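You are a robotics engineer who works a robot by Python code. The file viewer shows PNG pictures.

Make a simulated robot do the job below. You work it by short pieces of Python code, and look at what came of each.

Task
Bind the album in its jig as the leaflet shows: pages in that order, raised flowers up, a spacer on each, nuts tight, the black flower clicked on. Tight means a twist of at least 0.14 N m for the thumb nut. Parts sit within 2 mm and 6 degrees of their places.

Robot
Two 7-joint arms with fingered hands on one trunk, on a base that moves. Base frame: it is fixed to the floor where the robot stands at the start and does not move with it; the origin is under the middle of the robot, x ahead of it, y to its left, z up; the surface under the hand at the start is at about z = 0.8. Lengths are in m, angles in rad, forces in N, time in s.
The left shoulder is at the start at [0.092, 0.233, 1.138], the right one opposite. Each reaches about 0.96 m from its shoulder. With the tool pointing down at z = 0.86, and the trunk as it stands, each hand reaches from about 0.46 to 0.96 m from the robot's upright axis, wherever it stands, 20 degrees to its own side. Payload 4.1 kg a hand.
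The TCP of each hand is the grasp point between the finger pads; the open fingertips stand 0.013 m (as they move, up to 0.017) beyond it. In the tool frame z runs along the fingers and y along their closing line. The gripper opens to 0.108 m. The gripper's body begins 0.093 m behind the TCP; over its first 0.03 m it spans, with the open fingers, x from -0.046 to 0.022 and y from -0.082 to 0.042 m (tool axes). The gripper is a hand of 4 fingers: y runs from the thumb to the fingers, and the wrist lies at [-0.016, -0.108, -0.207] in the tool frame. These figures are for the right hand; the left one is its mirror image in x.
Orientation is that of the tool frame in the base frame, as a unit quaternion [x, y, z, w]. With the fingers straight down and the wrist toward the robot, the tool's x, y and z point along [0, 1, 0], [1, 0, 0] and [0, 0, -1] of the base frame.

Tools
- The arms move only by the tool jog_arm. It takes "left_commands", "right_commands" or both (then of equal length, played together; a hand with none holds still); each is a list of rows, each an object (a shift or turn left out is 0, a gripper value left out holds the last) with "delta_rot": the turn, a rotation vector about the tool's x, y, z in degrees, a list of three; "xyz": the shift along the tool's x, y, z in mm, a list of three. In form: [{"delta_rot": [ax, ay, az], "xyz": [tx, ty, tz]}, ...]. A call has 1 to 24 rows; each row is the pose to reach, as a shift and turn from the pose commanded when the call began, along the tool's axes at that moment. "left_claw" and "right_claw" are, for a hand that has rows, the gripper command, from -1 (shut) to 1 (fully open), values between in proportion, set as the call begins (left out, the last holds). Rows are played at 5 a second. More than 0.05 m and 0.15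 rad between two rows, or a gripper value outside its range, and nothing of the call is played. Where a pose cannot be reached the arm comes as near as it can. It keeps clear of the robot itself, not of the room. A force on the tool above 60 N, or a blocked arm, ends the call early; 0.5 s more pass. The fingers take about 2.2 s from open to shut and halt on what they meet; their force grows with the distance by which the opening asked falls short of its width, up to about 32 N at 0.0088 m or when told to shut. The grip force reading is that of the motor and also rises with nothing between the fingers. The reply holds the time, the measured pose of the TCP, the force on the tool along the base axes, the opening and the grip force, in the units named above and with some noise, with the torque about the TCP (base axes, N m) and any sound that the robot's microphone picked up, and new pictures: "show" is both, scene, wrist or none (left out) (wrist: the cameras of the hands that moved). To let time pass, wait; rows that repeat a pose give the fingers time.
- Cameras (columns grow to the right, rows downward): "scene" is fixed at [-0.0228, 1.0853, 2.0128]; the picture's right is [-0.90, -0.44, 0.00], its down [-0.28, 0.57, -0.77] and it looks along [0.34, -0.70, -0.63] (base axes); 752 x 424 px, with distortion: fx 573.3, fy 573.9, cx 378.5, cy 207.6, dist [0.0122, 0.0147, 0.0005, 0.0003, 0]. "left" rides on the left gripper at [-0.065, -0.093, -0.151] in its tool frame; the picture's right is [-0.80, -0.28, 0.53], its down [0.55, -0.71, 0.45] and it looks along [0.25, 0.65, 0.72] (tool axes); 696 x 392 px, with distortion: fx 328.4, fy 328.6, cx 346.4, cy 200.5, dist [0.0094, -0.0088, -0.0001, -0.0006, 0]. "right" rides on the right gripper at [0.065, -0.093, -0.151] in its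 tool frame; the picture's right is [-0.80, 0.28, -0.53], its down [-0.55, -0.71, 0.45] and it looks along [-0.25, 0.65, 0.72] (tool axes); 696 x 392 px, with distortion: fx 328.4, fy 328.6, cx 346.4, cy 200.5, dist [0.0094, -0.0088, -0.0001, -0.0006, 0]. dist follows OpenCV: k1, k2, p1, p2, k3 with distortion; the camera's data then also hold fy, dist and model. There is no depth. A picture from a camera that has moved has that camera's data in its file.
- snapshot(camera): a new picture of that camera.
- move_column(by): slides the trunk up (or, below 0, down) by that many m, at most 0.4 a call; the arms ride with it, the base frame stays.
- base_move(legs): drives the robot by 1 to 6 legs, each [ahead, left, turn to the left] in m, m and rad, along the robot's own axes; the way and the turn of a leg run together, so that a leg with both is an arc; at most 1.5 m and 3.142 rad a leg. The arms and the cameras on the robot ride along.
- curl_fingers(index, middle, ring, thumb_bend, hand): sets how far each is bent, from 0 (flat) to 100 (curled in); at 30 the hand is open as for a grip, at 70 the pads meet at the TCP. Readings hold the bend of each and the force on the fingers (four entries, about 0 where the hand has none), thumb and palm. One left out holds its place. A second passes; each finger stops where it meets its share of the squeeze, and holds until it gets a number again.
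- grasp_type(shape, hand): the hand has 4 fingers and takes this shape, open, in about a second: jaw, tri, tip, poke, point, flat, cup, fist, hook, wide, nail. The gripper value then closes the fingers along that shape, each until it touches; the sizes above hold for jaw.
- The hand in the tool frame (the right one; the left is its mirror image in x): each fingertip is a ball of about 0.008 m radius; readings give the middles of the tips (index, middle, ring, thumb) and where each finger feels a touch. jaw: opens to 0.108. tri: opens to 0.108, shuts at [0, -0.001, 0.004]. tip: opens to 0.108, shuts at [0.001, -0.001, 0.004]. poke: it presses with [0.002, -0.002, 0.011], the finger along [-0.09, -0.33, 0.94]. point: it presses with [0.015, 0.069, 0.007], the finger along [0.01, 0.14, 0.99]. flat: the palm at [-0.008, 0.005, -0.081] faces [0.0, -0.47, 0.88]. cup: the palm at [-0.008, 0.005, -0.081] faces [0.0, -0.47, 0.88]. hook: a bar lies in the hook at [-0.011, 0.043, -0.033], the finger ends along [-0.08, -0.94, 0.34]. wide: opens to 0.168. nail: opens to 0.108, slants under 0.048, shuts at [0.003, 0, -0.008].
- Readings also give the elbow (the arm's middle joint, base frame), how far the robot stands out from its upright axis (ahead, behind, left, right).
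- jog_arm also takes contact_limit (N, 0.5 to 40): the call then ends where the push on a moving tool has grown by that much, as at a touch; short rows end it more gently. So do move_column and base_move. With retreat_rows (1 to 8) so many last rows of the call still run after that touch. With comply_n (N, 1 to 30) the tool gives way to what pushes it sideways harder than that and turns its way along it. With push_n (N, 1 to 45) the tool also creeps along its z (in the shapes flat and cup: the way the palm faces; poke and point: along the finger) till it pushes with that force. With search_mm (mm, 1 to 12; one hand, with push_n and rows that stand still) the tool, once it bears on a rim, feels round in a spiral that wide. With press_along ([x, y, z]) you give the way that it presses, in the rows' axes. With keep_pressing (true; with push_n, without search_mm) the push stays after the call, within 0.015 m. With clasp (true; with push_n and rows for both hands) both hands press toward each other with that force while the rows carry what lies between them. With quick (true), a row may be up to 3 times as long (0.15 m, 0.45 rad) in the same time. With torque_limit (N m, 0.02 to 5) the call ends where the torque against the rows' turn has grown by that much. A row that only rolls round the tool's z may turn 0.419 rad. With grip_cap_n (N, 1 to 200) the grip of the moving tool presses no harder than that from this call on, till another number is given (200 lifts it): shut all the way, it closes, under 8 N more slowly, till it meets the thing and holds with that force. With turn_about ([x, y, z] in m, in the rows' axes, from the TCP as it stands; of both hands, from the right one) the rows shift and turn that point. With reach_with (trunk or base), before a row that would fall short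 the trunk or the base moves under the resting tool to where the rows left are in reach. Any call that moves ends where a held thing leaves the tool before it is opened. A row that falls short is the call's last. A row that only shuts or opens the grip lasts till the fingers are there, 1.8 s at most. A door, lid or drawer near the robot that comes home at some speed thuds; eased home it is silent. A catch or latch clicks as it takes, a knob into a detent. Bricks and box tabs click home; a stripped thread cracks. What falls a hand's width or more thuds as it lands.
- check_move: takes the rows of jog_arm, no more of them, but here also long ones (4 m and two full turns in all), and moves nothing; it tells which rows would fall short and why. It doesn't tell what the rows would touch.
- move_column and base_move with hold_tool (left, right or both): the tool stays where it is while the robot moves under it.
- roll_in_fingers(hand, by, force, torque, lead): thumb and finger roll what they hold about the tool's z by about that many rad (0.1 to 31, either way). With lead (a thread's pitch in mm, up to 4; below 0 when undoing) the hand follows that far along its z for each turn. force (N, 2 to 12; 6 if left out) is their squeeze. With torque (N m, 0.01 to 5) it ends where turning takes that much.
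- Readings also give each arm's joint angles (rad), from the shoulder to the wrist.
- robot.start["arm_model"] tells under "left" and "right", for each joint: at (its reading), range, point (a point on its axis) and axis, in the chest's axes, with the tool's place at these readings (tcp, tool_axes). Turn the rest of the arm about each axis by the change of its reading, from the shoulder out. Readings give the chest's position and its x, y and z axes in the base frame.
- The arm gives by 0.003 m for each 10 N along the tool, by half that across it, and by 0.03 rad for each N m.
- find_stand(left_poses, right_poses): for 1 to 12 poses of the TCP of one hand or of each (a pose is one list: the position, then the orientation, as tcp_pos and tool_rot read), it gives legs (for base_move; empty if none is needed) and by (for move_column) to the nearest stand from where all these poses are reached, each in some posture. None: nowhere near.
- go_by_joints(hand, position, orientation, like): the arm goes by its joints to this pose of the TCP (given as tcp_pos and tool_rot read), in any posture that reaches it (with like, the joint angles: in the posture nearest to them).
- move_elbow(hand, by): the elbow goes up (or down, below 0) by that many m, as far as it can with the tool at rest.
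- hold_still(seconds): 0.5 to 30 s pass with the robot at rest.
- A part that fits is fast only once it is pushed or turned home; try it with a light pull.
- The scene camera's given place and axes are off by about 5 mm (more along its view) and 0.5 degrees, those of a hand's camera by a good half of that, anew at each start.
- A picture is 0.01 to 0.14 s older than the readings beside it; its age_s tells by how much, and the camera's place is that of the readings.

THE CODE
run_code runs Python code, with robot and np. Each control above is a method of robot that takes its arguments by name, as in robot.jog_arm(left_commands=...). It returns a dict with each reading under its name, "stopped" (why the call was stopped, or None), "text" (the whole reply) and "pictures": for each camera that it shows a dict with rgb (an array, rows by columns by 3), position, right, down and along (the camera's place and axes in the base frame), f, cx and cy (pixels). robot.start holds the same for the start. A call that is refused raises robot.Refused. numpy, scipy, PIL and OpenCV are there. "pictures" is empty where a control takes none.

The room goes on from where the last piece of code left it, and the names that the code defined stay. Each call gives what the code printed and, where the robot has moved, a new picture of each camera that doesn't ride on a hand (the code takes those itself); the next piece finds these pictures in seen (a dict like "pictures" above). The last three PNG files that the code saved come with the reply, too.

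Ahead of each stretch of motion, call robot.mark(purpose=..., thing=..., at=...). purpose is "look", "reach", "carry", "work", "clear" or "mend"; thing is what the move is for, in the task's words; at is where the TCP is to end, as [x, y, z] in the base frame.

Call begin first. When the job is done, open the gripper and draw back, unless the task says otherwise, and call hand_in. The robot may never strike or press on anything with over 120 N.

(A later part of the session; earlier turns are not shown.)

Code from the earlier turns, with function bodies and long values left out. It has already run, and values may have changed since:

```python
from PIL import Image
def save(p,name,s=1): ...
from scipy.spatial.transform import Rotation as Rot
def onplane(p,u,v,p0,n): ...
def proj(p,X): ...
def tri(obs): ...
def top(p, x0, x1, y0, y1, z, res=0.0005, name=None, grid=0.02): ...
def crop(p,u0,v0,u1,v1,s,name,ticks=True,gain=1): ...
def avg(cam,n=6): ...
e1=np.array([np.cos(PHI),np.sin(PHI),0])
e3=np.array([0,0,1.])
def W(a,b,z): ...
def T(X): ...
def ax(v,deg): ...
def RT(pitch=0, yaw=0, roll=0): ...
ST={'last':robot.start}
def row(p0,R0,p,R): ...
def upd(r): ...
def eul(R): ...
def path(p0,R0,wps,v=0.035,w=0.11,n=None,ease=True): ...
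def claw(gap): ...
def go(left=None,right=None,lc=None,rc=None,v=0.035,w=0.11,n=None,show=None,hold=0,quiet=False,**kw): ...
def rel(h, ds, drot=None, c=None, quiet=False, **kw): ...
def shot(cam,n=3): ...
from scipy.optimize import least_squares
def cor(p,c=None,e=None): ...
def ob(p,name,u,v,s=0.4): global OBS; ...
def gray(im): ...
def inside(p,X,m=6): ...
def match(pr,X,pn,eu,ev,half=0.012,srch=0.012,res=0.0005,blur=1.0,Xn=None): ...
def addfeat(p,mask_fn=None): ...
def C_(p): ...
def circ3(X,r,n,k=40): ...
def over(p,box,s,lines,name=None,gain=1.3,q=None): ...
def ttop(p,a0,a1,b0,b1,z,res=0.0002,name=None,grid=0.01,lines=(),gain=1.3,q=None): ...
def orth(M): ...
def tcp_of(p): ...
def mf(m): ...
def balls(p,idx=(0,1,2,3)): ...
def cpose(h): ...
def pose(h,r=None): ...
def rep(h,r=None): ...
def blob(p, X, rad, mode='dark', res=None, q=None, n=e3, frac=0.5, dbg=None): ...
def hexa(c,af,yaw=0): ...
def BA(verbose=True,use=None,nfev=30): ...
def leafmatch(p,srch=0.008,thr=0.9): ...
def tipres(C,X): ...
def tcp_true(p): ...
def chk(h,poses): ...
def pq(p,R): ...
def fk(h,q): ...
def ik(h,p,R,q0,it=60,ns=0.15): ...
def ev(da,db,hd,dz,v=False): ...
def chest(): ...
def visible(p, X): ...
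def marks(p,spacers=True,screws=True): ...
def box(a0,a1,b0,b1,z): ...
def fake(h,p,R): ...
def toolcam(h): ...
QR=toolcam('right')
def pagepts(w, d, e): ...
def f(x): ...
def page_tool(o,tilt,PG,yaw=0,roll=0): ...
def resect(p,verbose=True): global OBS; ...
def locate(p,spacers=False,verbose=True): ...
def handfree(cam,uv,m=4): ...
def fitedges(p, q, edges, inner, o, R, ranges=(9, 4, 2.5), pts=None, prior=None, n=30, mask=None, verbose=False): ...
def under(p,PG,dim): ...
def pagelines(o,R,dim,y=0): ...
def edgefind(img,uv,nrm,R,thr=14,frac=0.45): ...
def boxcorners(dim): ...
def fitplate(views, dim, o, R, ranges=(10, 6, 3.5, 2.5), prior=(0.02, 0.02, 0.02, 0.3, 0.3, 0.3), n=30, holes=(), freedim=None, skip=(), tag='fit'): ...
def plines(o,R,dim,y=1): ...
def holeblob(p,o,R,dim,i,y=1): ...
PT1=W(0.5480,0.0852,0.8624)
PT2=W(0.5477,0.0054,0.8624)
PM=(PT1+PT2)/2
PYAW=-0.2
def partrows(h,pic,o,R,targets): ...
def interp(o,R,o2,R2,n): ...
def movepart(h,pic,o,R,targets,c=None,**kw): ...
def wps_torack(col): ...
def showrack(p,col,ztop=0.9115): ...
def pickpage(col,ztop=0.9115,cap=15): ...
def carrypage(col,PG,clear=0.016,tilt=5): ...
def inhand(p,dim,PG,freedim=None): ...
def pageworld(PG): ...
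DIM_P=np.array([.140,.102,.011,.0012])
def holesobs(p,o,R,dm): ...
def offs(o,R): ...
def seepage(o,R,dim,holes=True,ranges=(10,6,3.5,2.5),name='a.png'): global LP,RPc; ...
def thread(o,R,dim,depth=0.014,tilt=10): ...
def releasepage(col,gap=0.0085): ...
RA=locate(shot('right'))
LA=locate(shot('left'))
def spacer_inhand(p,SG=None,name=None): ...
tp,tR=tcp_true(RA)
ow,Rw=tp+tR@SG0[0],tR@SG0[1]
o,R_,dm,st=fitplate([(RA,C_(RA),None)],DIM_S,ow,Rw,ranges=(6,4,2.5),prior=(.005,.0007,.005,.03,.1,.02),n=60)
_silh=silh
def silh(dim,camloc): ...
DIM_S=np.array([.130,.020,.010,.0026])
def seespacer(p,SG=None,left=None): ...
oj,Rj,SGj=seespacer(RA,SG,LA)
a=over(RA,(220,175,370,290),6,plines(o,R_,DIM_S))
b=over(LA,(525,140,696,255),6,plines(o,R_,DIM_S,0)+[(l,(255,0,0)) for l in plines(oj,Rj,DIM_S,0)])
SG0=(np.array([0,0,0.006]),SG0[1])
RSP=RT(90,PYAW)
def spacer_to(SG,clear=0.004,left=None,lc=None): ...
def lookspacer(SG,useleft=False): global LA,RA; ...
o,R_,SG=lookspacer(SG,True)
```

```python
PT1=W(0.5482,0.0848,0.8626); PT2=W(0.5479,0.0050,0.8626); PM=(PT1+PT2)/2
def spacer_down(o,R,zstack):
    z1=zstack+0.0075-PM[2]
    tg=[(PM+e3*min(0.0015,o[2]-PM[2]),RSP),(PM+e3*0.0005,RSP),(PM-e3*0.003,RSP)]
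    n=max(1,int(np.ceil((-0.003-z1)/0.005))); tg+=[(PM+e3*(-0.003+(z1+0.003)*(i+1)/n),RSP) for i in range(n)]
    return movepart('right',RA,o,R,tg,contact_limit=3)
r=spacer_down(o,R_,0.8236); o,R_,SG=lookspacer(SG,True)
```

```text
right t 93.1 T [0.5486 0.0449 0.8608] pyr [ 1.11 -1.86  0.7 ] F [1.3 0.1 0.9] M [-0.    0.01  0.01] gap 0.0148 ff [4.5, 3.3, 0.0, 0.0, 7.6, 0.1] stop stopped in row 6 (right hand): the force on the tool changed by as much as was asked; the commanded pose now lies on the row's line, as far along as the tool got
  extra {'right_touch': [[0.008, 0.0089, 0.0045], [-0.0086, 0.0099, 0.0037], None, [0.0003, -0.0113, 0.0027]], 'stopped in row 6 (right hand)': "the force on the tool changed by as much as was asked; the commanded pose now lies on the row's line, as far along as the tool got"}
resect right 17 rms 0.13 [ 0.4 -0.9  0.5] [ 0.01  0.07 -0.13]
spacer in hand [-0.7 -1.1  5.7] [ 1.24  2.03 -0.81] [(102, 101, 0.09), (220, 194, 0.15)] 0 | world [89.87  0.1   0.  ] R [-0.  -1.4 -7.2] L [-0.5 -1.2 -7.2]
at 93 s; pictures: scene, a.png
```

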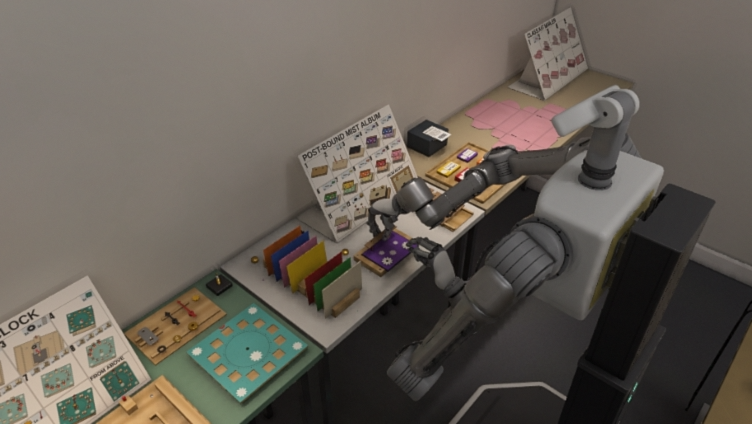

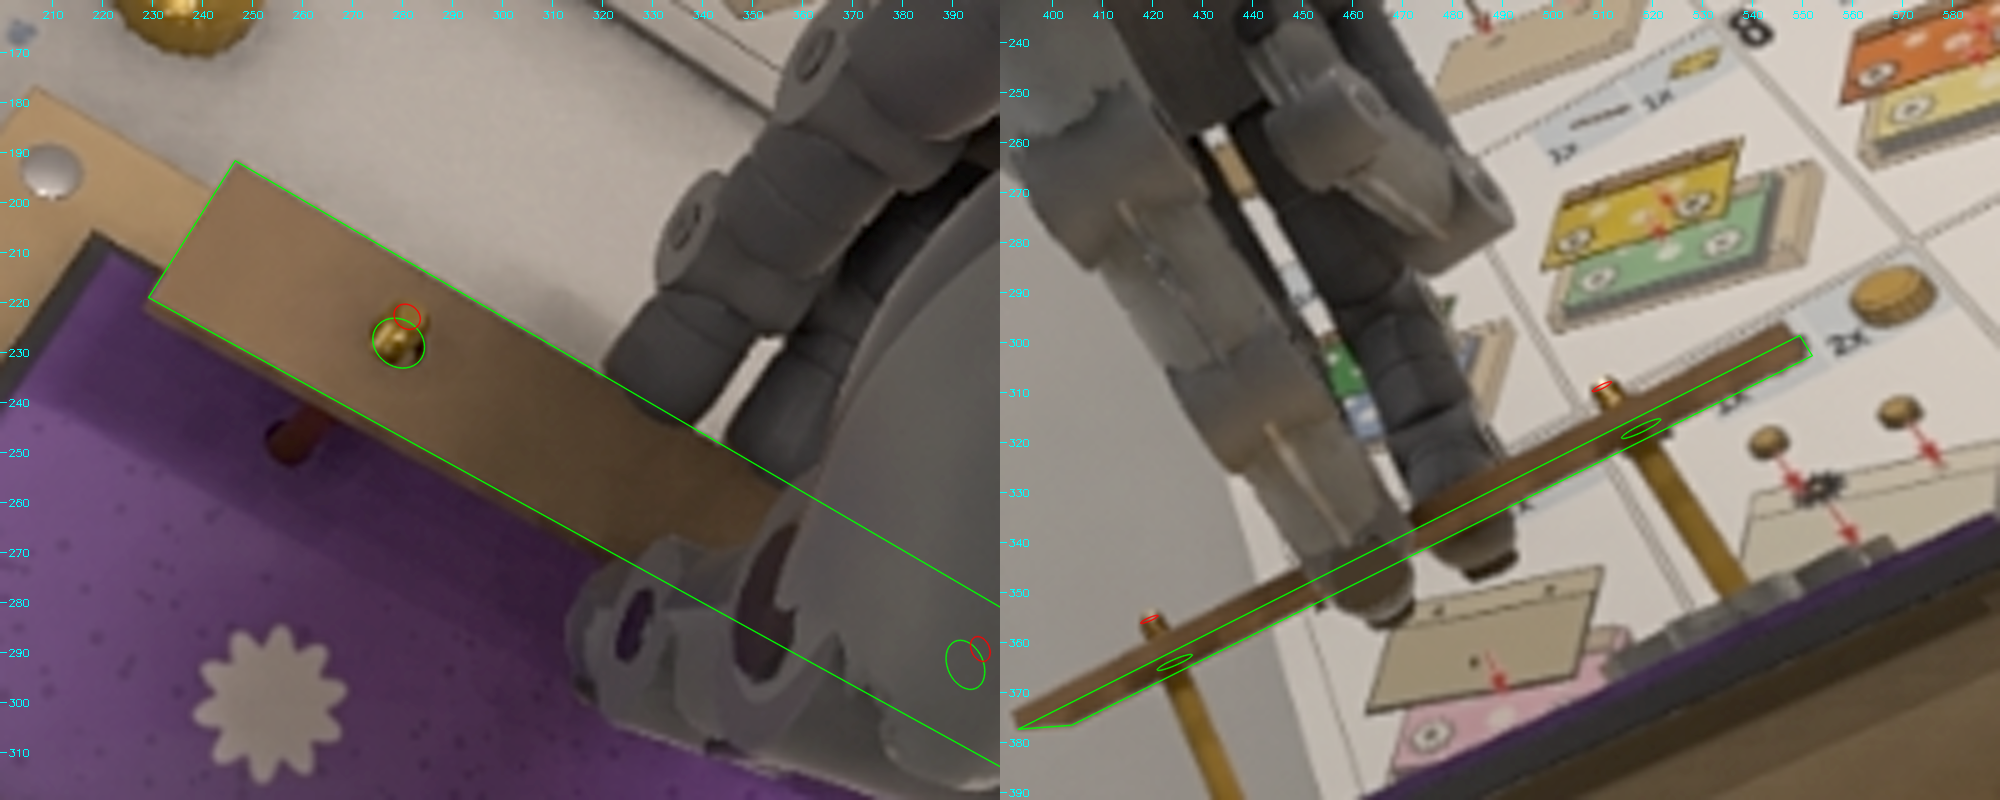

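```python
r=rel('right',[(0,0.0013,-z) for z in (0.003,0.008,0.013,0.018,0.022,0.024)],contact_limit=6)
o,R_,SG=lookspacer(SG,True)
```

```text
right t 94.2 T [0.5465 0.0459 0.8584] pyr [ 1.11 -1.94  0.75] F [-0.3  0.4 -0.4] M [ 0.    0.03 -0.01] gap 0.0129 ff [0.3, 0.0, 0.0, 0.0, 0.3, 0.0] stop stopped in row 3 (right hand): the force on the tool changed by as much as was asked; the commanded pose now lies on the row's line, as far along as the tool got
  extra {'stopped in row 3 (right hand)': "the force on the tool changed by as much as was asked; the commanded pose now lies on the row's line, as far along as the tool got"}
resect right 15 rms 0.11 [ 1.5 -1.5  1.1] [-0.01  0.05 -0.05]
spacer in hand [2.7 7.2 5.5] [ 1.51 12.6  -2.61] [(77, 55, 0.21), (87, 48, 0.54)] 1 | world [89.46 10.64 -1.86] R [14.9  2.8 -7.1] L [-0.1  1.6 -9.7]
at 94 s; pictures: scene, a.png
```

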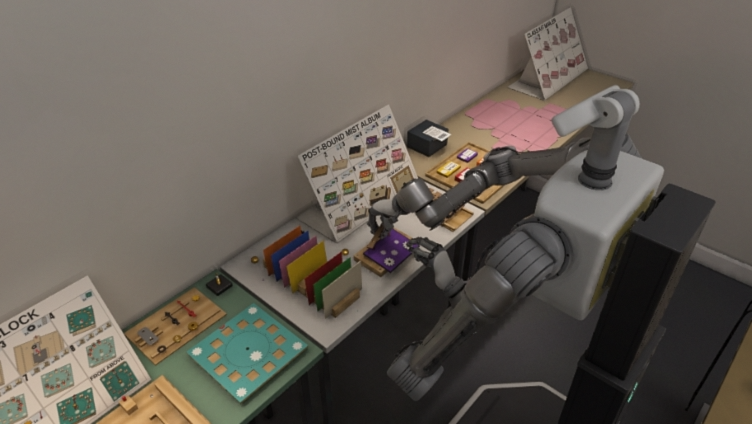

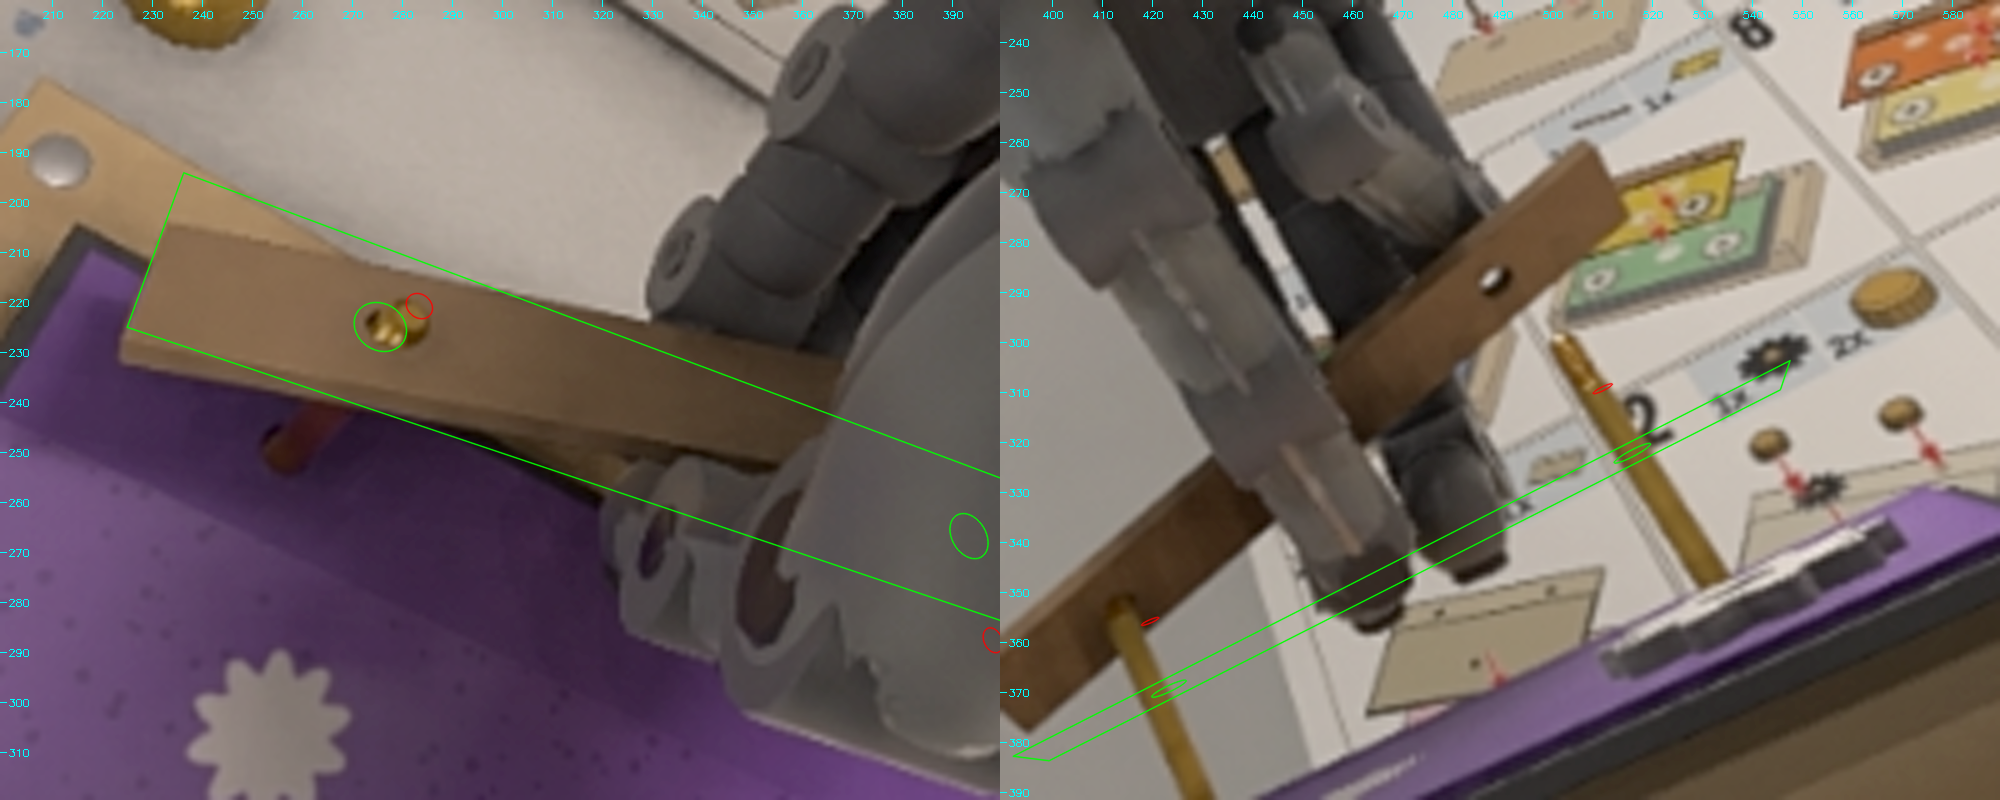

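```python
RA=locate(shot('right')); LA=locate(shot('left')); print(ST['last']['text'])
save(RA,'a.png',2); save(LA,'b.png',2)
S4=shot('scene'); crop(S4,330,180,450,290,10,'c.png',gain=1.3)
```

```text
resect right 15 rms 0.11 [ 1.5 -1.5  1.1] [-0.01  0.05 -0.05]
resect left 29 rms 0.09 [-1.7  1.1  1.3] [-0.09 -0.01  0.09]
t: 94.2
left_tcp_pos: [0.4209, -0.0603, 0.8943]
left_tool_rot: [0.568, 0.463, 0.429, 0.528]
left_contact_force: [-0.8, -0.1, -0.8]
left_moment: [-0.02, 0.0, 0.02]
left_finger_gap: 0.0068
left_finger_force: 0.1
left_shape: tri
left_bend: [66.0, 67.0, 95.0, 68.0]
left_finger forces: [0.0, 0.0, 0.1, 0.0, 0.1, 0.0]
left_fingertips: [[-0.0102, 0.0118, 0.0048], [0.0105, 0.012, 0.0043], [0.0268, -0.0086, -0.0597], [-0.0001, -0.012, 0.0025]]
left_joint angles: [0.353, 0.457, -1.386, 1.614, -1.723, -1.616, 1.941]
left_elbow: [0.2434, 0.3205, 0.8871]
right_tcp_pos: [0.5397, -0.0995, 0.8589]
right_tool_rot: [0.804, 0.594, 0.012, 0.004]
right_contact_force: [-0.2, 0.5, -0.4]
right_moment: [0.01, 0.03, -0.01]
right_finger_gap: 0.0129
right_finger_force: 8.1
right_shape: tri
right_bend: [71.0, 70.0, 100.0, 65.0]
right_finger forces: [0.3, 0.0, 0.0, 0.0, 0.3, 0.0]
right_fingertips: [[0.0082, 0.0086, 0.0021], [-0.0091, 0.0108, 0.002], [-0.0275, -0.0054, -0.071], [0.0024, -0.0057, 0.0]]
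right_joint angles: [0.972, 0.38, -1.274, 1.829, 0.354, -1.607, 1.571]
right_elbow: [0.2593, -0.3766, 1.0267]
right joints allow a turn about the tool's z of: [1.396, -4.363]
trunk travel left (down, up): [-0.725, 0.215]
robot x, y, heading: [-0.0554, 0.0137, -0.268]
stands out: [0.663, 0.289, 0.442, 0.353]
chest position: [-0.0532, 0.0142, 1.2176]
chest axes: [[0.9652, -0.2614, -0.0032], [0.2614, 0.9652, -0.0004], [0.0032, -0.0004, 1.0]]
stopped in row 3 (right hand): the force on the tool changed by as much as was asked; the commanded pose now lies on the row's line, as far along as the tool got
at 94 s; pictures: a.png, b.png, c.png
```

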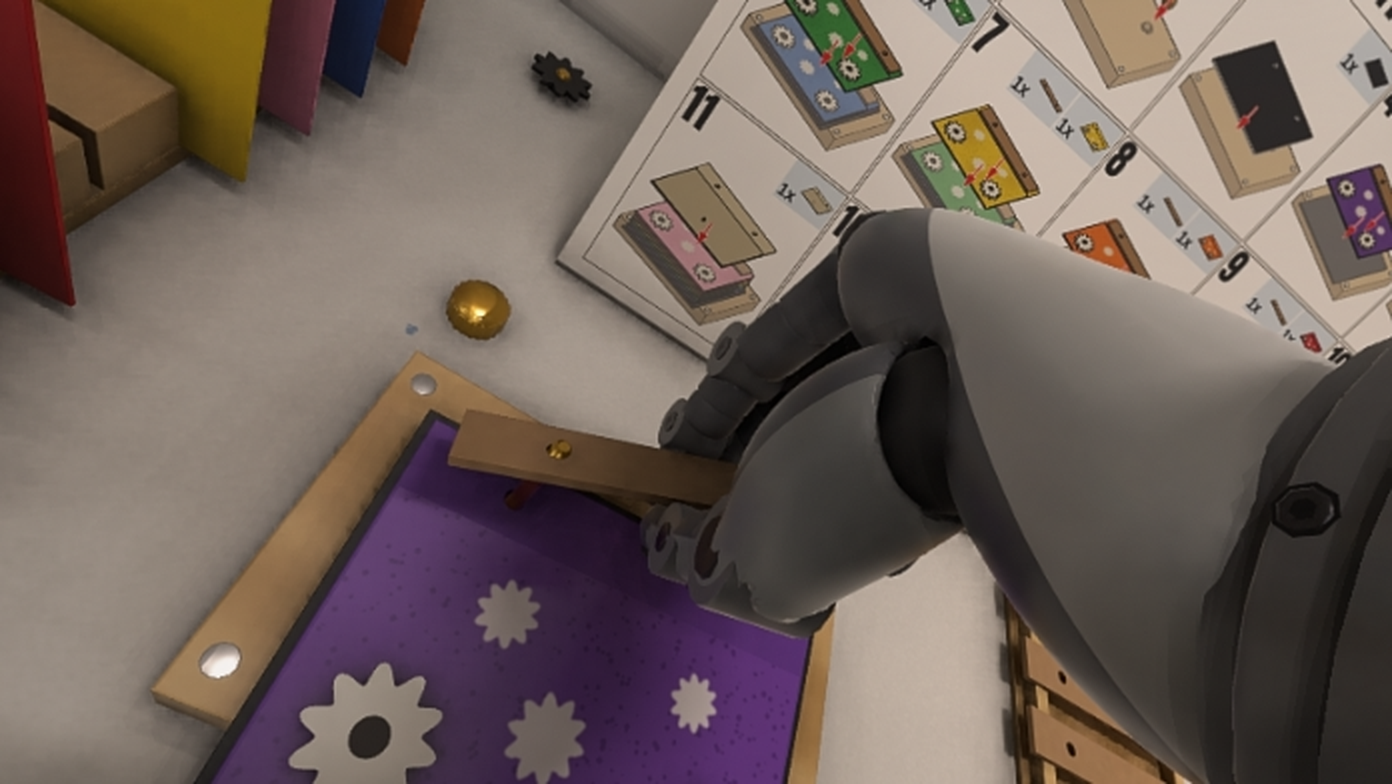

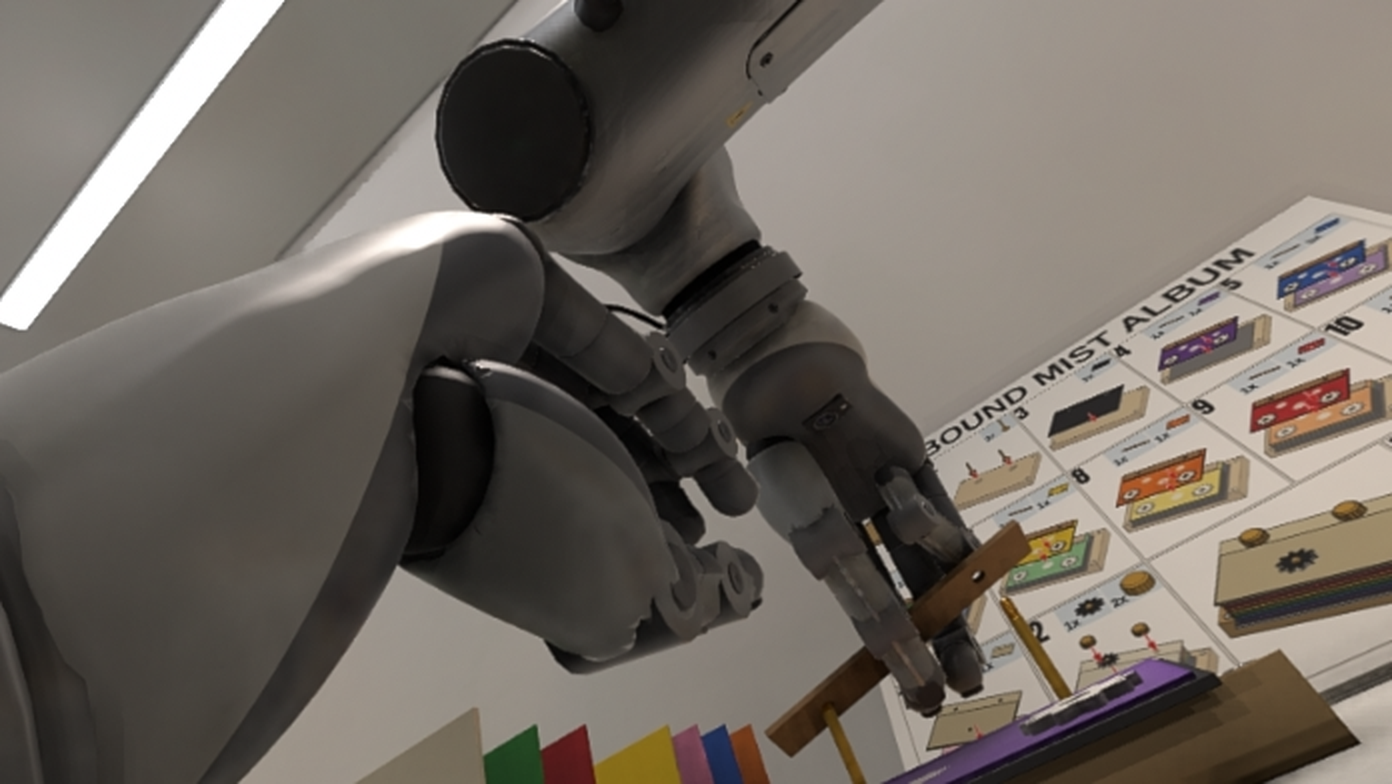

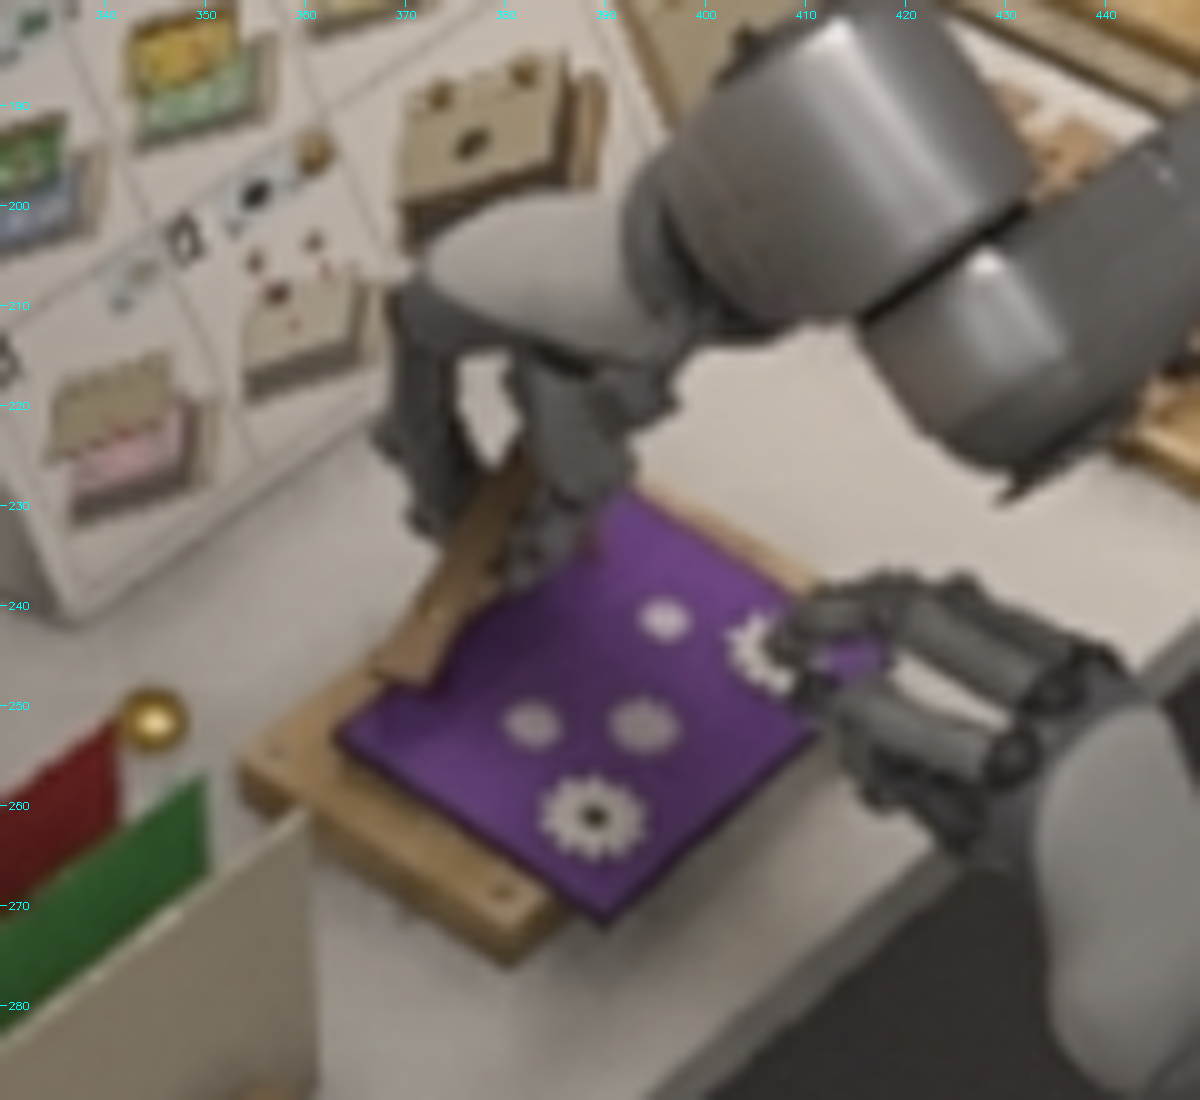

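```python
robot.mark(purpose='mend',thing='spacer and posts',at=list(W(0.548,0.045,0.86)))
o0=W(0.545,0.046,0.830); R0_=RT(94,-2)
op,Rp,_,st=fitplate([(RA,C_(RA),None)],DIM_P,o0,R0_,ranges=(12,8,4,2.5),prior=(.01,.01,.005,.1,.1,.1)); print(T(op).round(4),eul(Rp),st,offs(op,Rp))
a=over(RA,(60,160,440,392),4,plines(op,Rp,DIM_P),'a.png',gain=1.5)
crop(LA,370,240,640,392,6,'b.png',gain=1.6)
crop(RA,205,190,345,275,12,'c.png',gain=1.6)
```

```text
[0.5484 0.0493 0.8245] [ 97.62   0.25 -12.93] [(50, 46, 0.06)] R [  0.7   5.3 -29.1] L [  0.1   3.5 -47. ]
at 94 s; pictures: a.png, b.png, c.png
```

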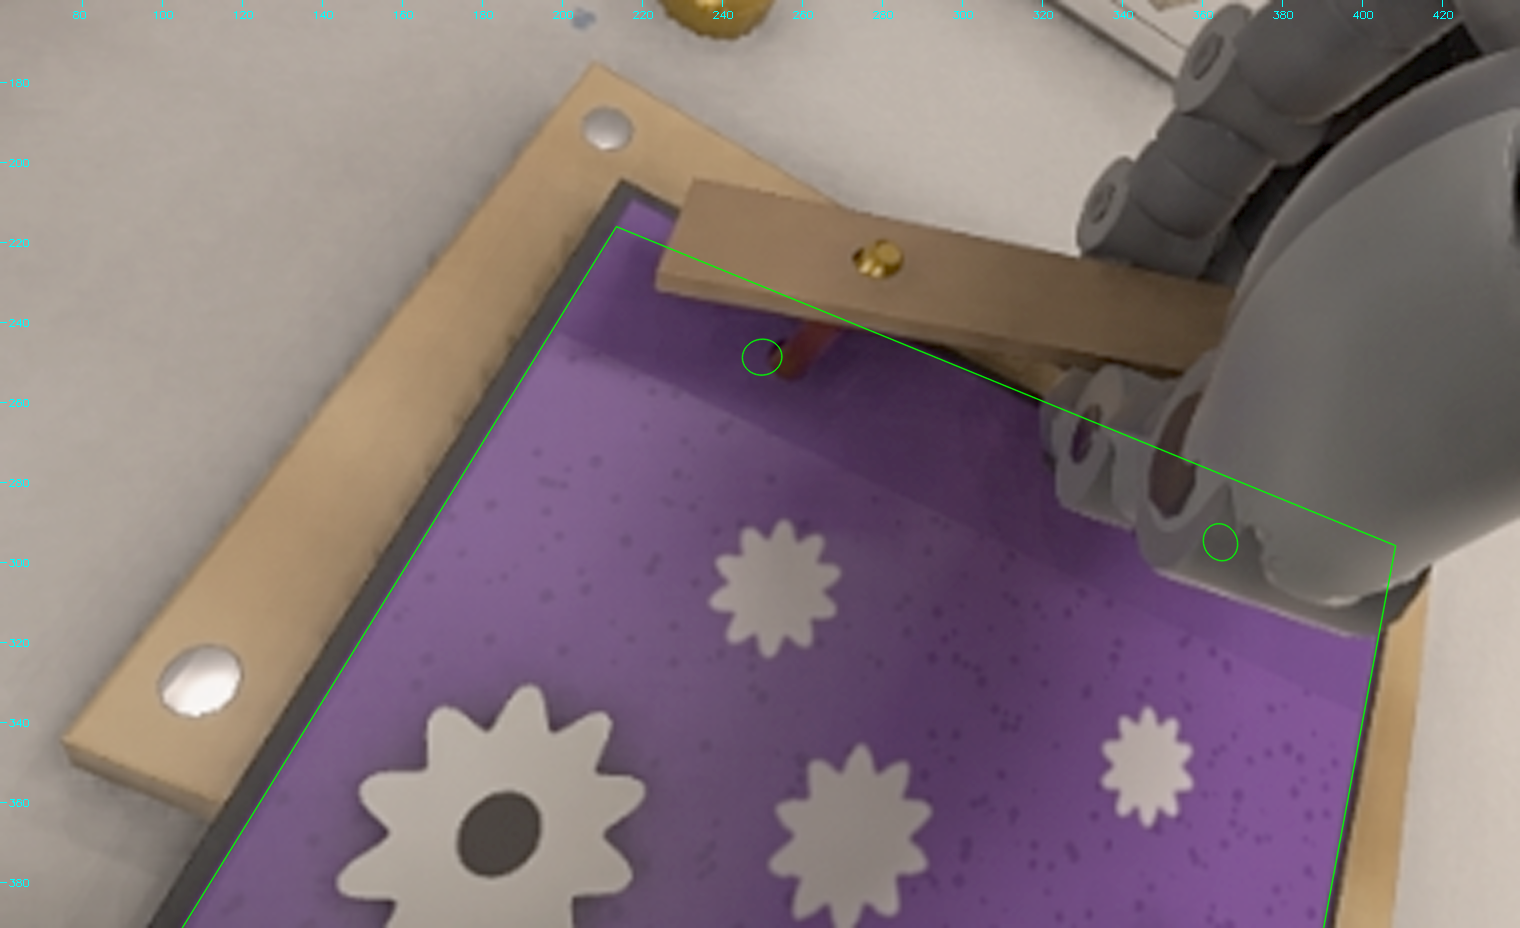

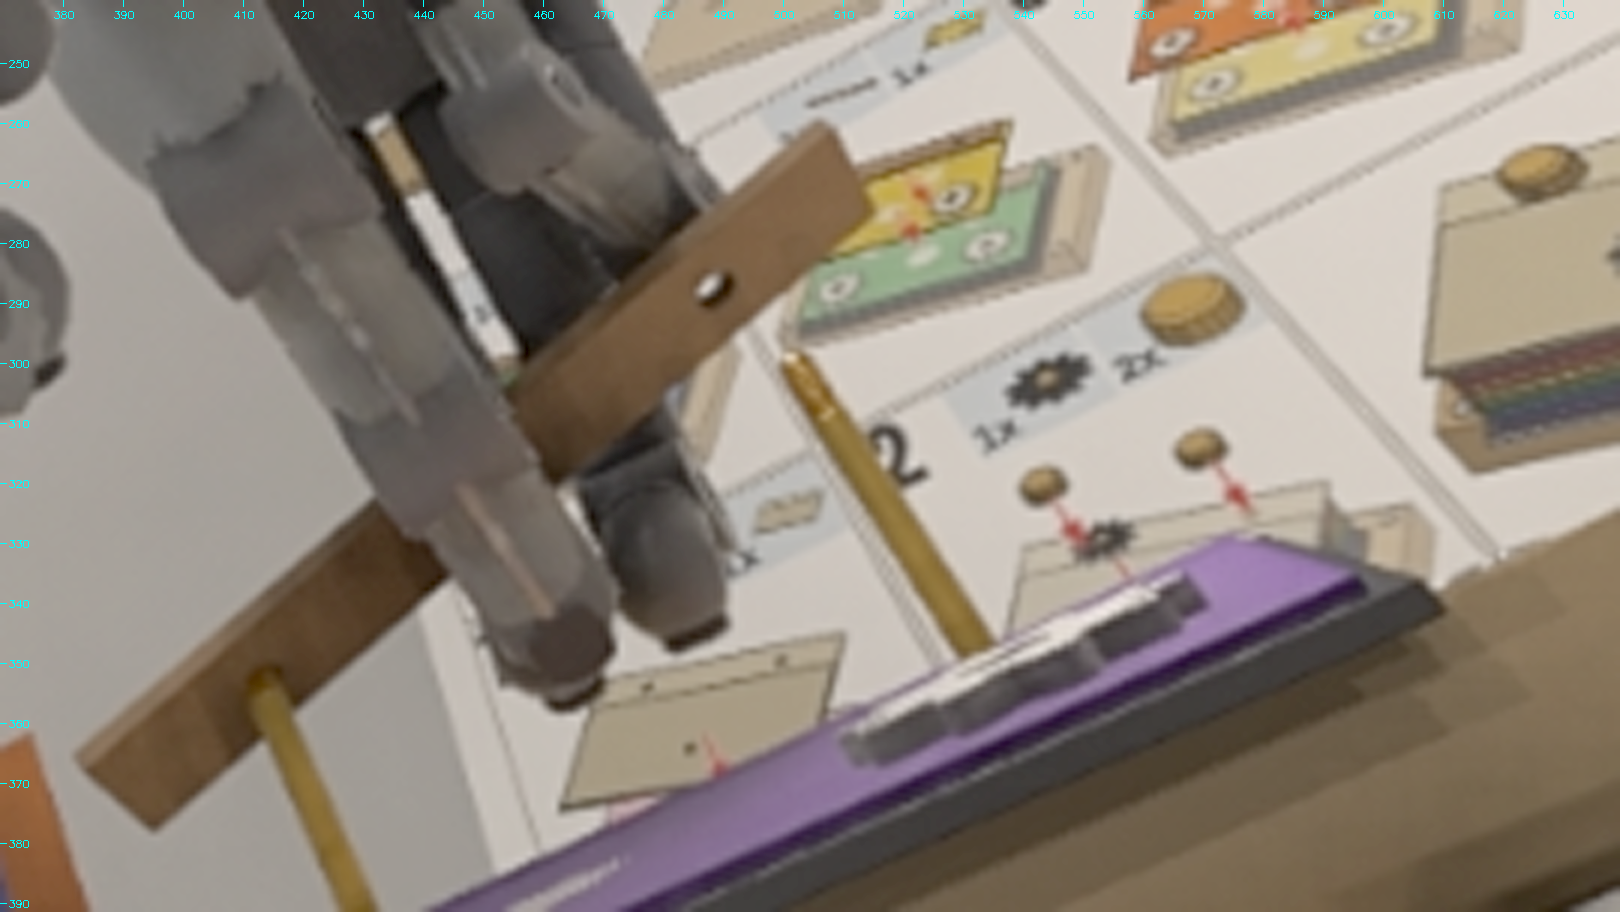

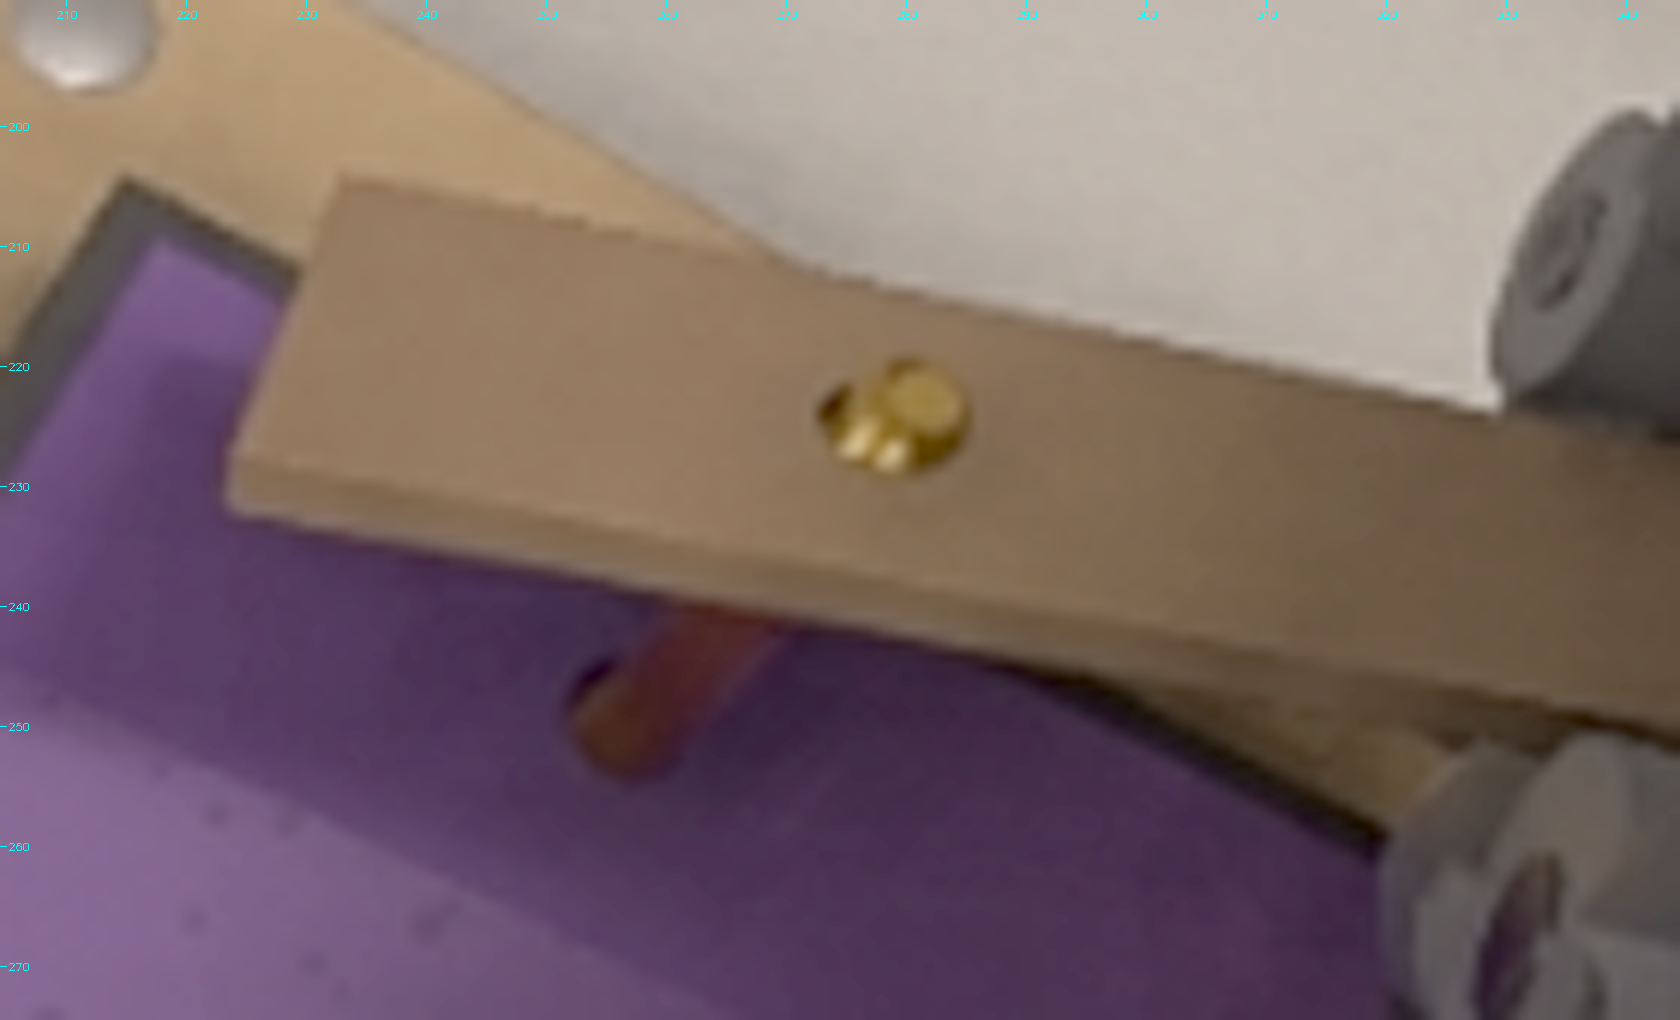

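```python
def fitpts(obs,o,R):
    f=lambda x:np.concatenate([proj(q,R@Rot.from_rotvec(x[3:]).as_matrix()@np.array(X)+o+x[:3])[0]-[u,v] for q,X,u,v in obs])
    s=least_squares(f,np.zeros(6),x_scale=.001); print('res',s.fun.round(1)); return o+s.x[:3],R@Rot.from_rotvec(s.x[3:]).as_matrix()
qr,ql=C_(RA),C_(LA); t=.0012
op,Rp=fitpts([(qr,(.07,t,.011),218,209.3),(qr,(.04,t,0),256.5,249.3),(ql,(-.07,t,.011),576,328),(ql,(-.07,t,-.091),597,336)],W(.545,.046,.83),RT(94))
op,Rp,_,st=fitplate([(RA,qr,None)],DIM_P,op,Rp,ranges=(2.5,),prior=(.001,.001,.001,.01,.01,.01)); print('page',T(op).round(4),eul(Rp),st,offs(op,Rp))
t=.0026
os_,Rs=fitpts([(qr,(.065,t,.01),232.7,204),(qr,(.065,t,-.01),223.8,227.3),(ql,(.065,0,-.01),382.5,366.5),(ql,(.065,0,.01),395,378),(ql,(-.065,0,-.01),507.5,261),(ql,(-.065,0,.01),515,274.3),(ql,(-.04,0,0),488.5,287.3)],W(.545,.046,.875),RT(110,0,-12))
print('spacer',T(os_).round(4),eul(Rs),offs(os_,Rs)); tp,tR=tcp_true(RA); print('in tool',(tR.T@(os_-tp)*1000).round(1),T(tp))
def onplaneb(q,u,v,a): return onplane(q,u,v,W(a,0,0),e1)
hR=op+Rp@np.array([-.04,0.001,0]); hL=op+Rp@np.array([.04,0.001,0])
for a_ in (T(hR)[0]-0.003,T(hR)[0],T(hR)[0]+0.003): print('right post',T(onplaneb(ql,502,298.5,a_)).round(4),T(onplaneb(ql,533,348,a_)).round(4))
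for a_ in (T(hL)[0]-0.003,T(hL)[0],T(hL)[0]+0.003): print('left post',T(onplaneb(qr,281.3,222.5,a_)).round(4),T(onplaneb(ql,413,353,a_)).round(4),T(onplaneb(ql,429,392,a_)).round(4))
a=over(RA,(60,160,440,392),3,plines(op,Rp,DIM_P)+[(l,(255,0,0)) for l in plines(os_,Rs,DIM_S)]); b=over(LA,(370,160,640,392),3,plines(op,Rp,DIM_P)+[(l,(255,0,0)) for l in plines(os_,Rs,DIM_S,0)]); Image.fromarray(np.hstack([a,b])).save('a.png')
```

```text
res [ 0.6  0.6  0.7  0.2 -1.2  0.9 -0.1  0.1]
page [0.5425 0.0469 0.8329] [97.08  1.89 -0.55] [(46, 41, 0.06)] R [ -4.1   1.9 -29.3] L [ -7.    2.1 -30.1]
res [ 0.1  0.   0.3 -0.1  0.   0.4 -0.6  0.1  0.4 -0.8 -0.1  0.5 -0.2  0.1]
spacer [0.55   0.0484 0.8759] [ 66.11  14.27 -14.47] R [11.7  5.9 23.3] L [-7.7  1.1  3.4]
in tool [  4.1   2.2 -16.4] [0.54800322 0.04456827 0.8594397 ]
right post [0.5407 0.005  0.8701] [0.5407 0.0057 0.8344]
right post [0.5437 0.0052 0.8707] [0.5437 0.006  0.8346]
right post [0.5467 0.0055 0.8713] [0.5467 0.0062 0.8348]
left post [0.5381 0.0874 0.8755] [0.5381 0.0851 0.8647] [0.5381 0.0857 0.8367]
left post [0.5411 0.0867 0.8709] [0.5411 0.0863 0.8653] [0.5411 0.0868 0.8369]
left post [0.5441 0.086  0.8664] [0.5441 0.0874 0.8658] [0.5441 0.088  0.8372]
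at 94 s; pictures: a.png
```

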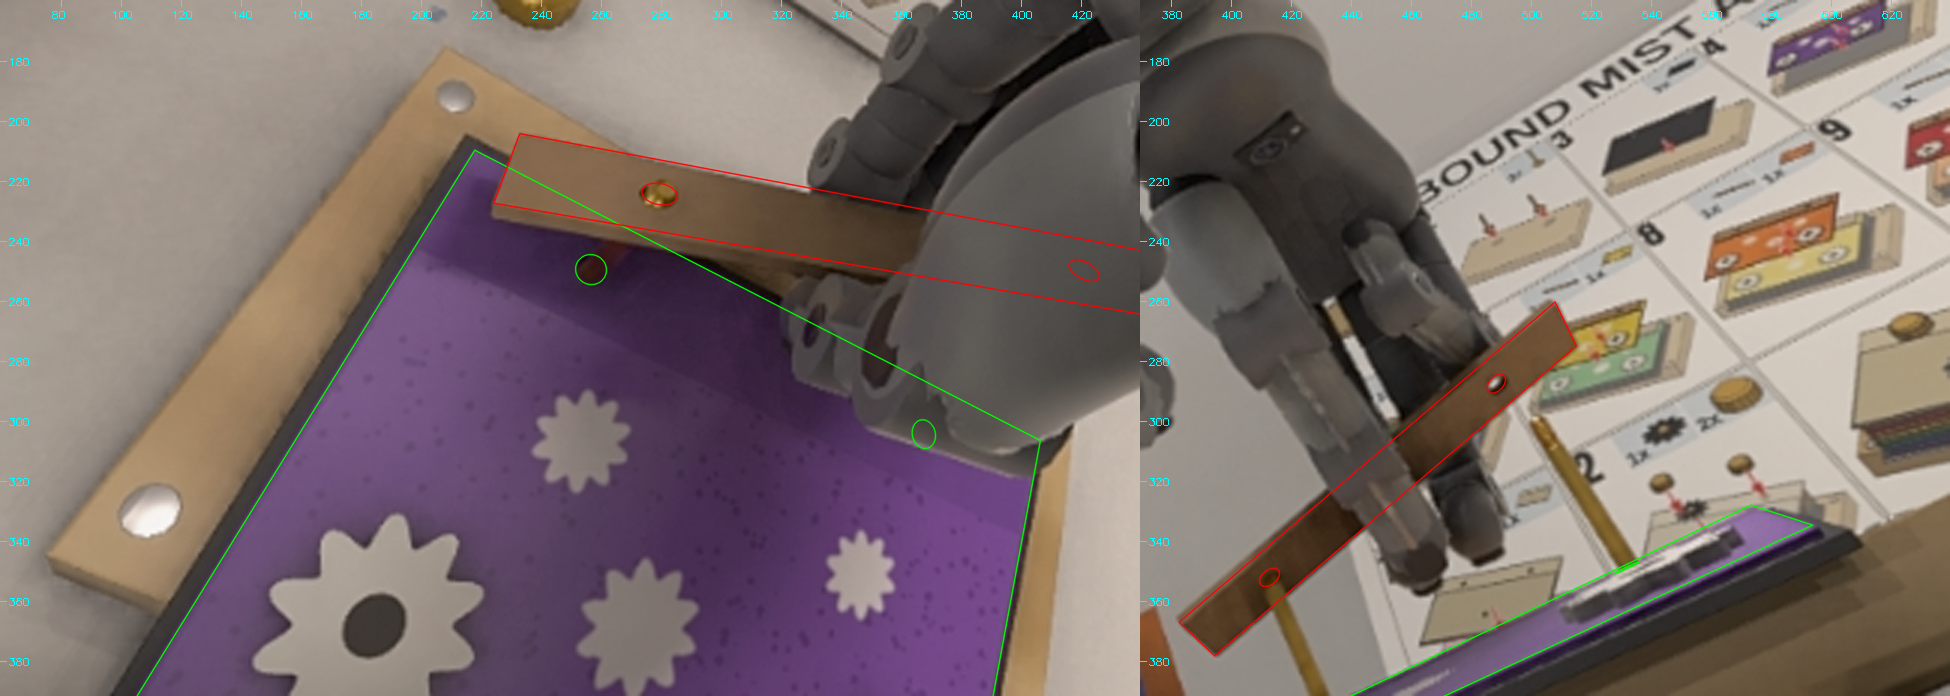

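```python
hole=os_+Rs@np.array([.04,.0013,0]); tp,tR=tcp_true(RA)
Dfull=RT(90,eul(Rs)[1])@Rs.T; rv=Rot.from_matrix(Dfull).as_rotvec(); print(np.degrees(T(rv)))
rows=[]; rowsL=[]; pl,Rl=pose('left')
for i,t_ in enumerate(np.linspace(0,0.65,7)[1:]):
    D=Rot.from_rotvec(rv*t_).as_matrix(); rows.append(row(tp,tR,hole+D@(tp-hole),D@tR)); rowsL.append(row(pl,Rl,pl+W(-0.03,0.015,-0.005)*min(1,(i+1)/3),Rl))
print(T(hole+D@(tp-hole)),eul(D@tR))
r=upd(robot.jog_arm(right_commands=rows,left_commands=rowsL)); rep('right')
RA=locate(shot('right')); LA=locate(shot('left'))
a=crop(RA,160,160,440,392,3.5,None,gain=1.5); b=crop(LA,370,160,640,392,3.5,None,gain=1.5); Image.fromarray(np.hstack([a,b])).save('a.png')
```

```text
[ 19.67475059 -19.51347156   3.01579144]
[0.5518969  0.04740046 0.8523632 ] [13.82  1.65 13.69]
right t 96.0 T [0.5517 0.0494 0.8502] pyr [13.79  2.04 13.58] F [-0.4  0.2 -0.5] M [0.   0.   0.05] gap 0.0001 ff [0.0, 0.0, 0.1, 0.1, 0.1, 0.0] stop None
resect right 20 rms 0.08 [ 0.6 -1.1  2.4] [-0.02 -0.07 -0.09]
resect left 26 rms 0.13 [-1.7  1.4  1.1] [-0.11 -0.05  0.04]
at 96 s; pictures: scene, a.png
```

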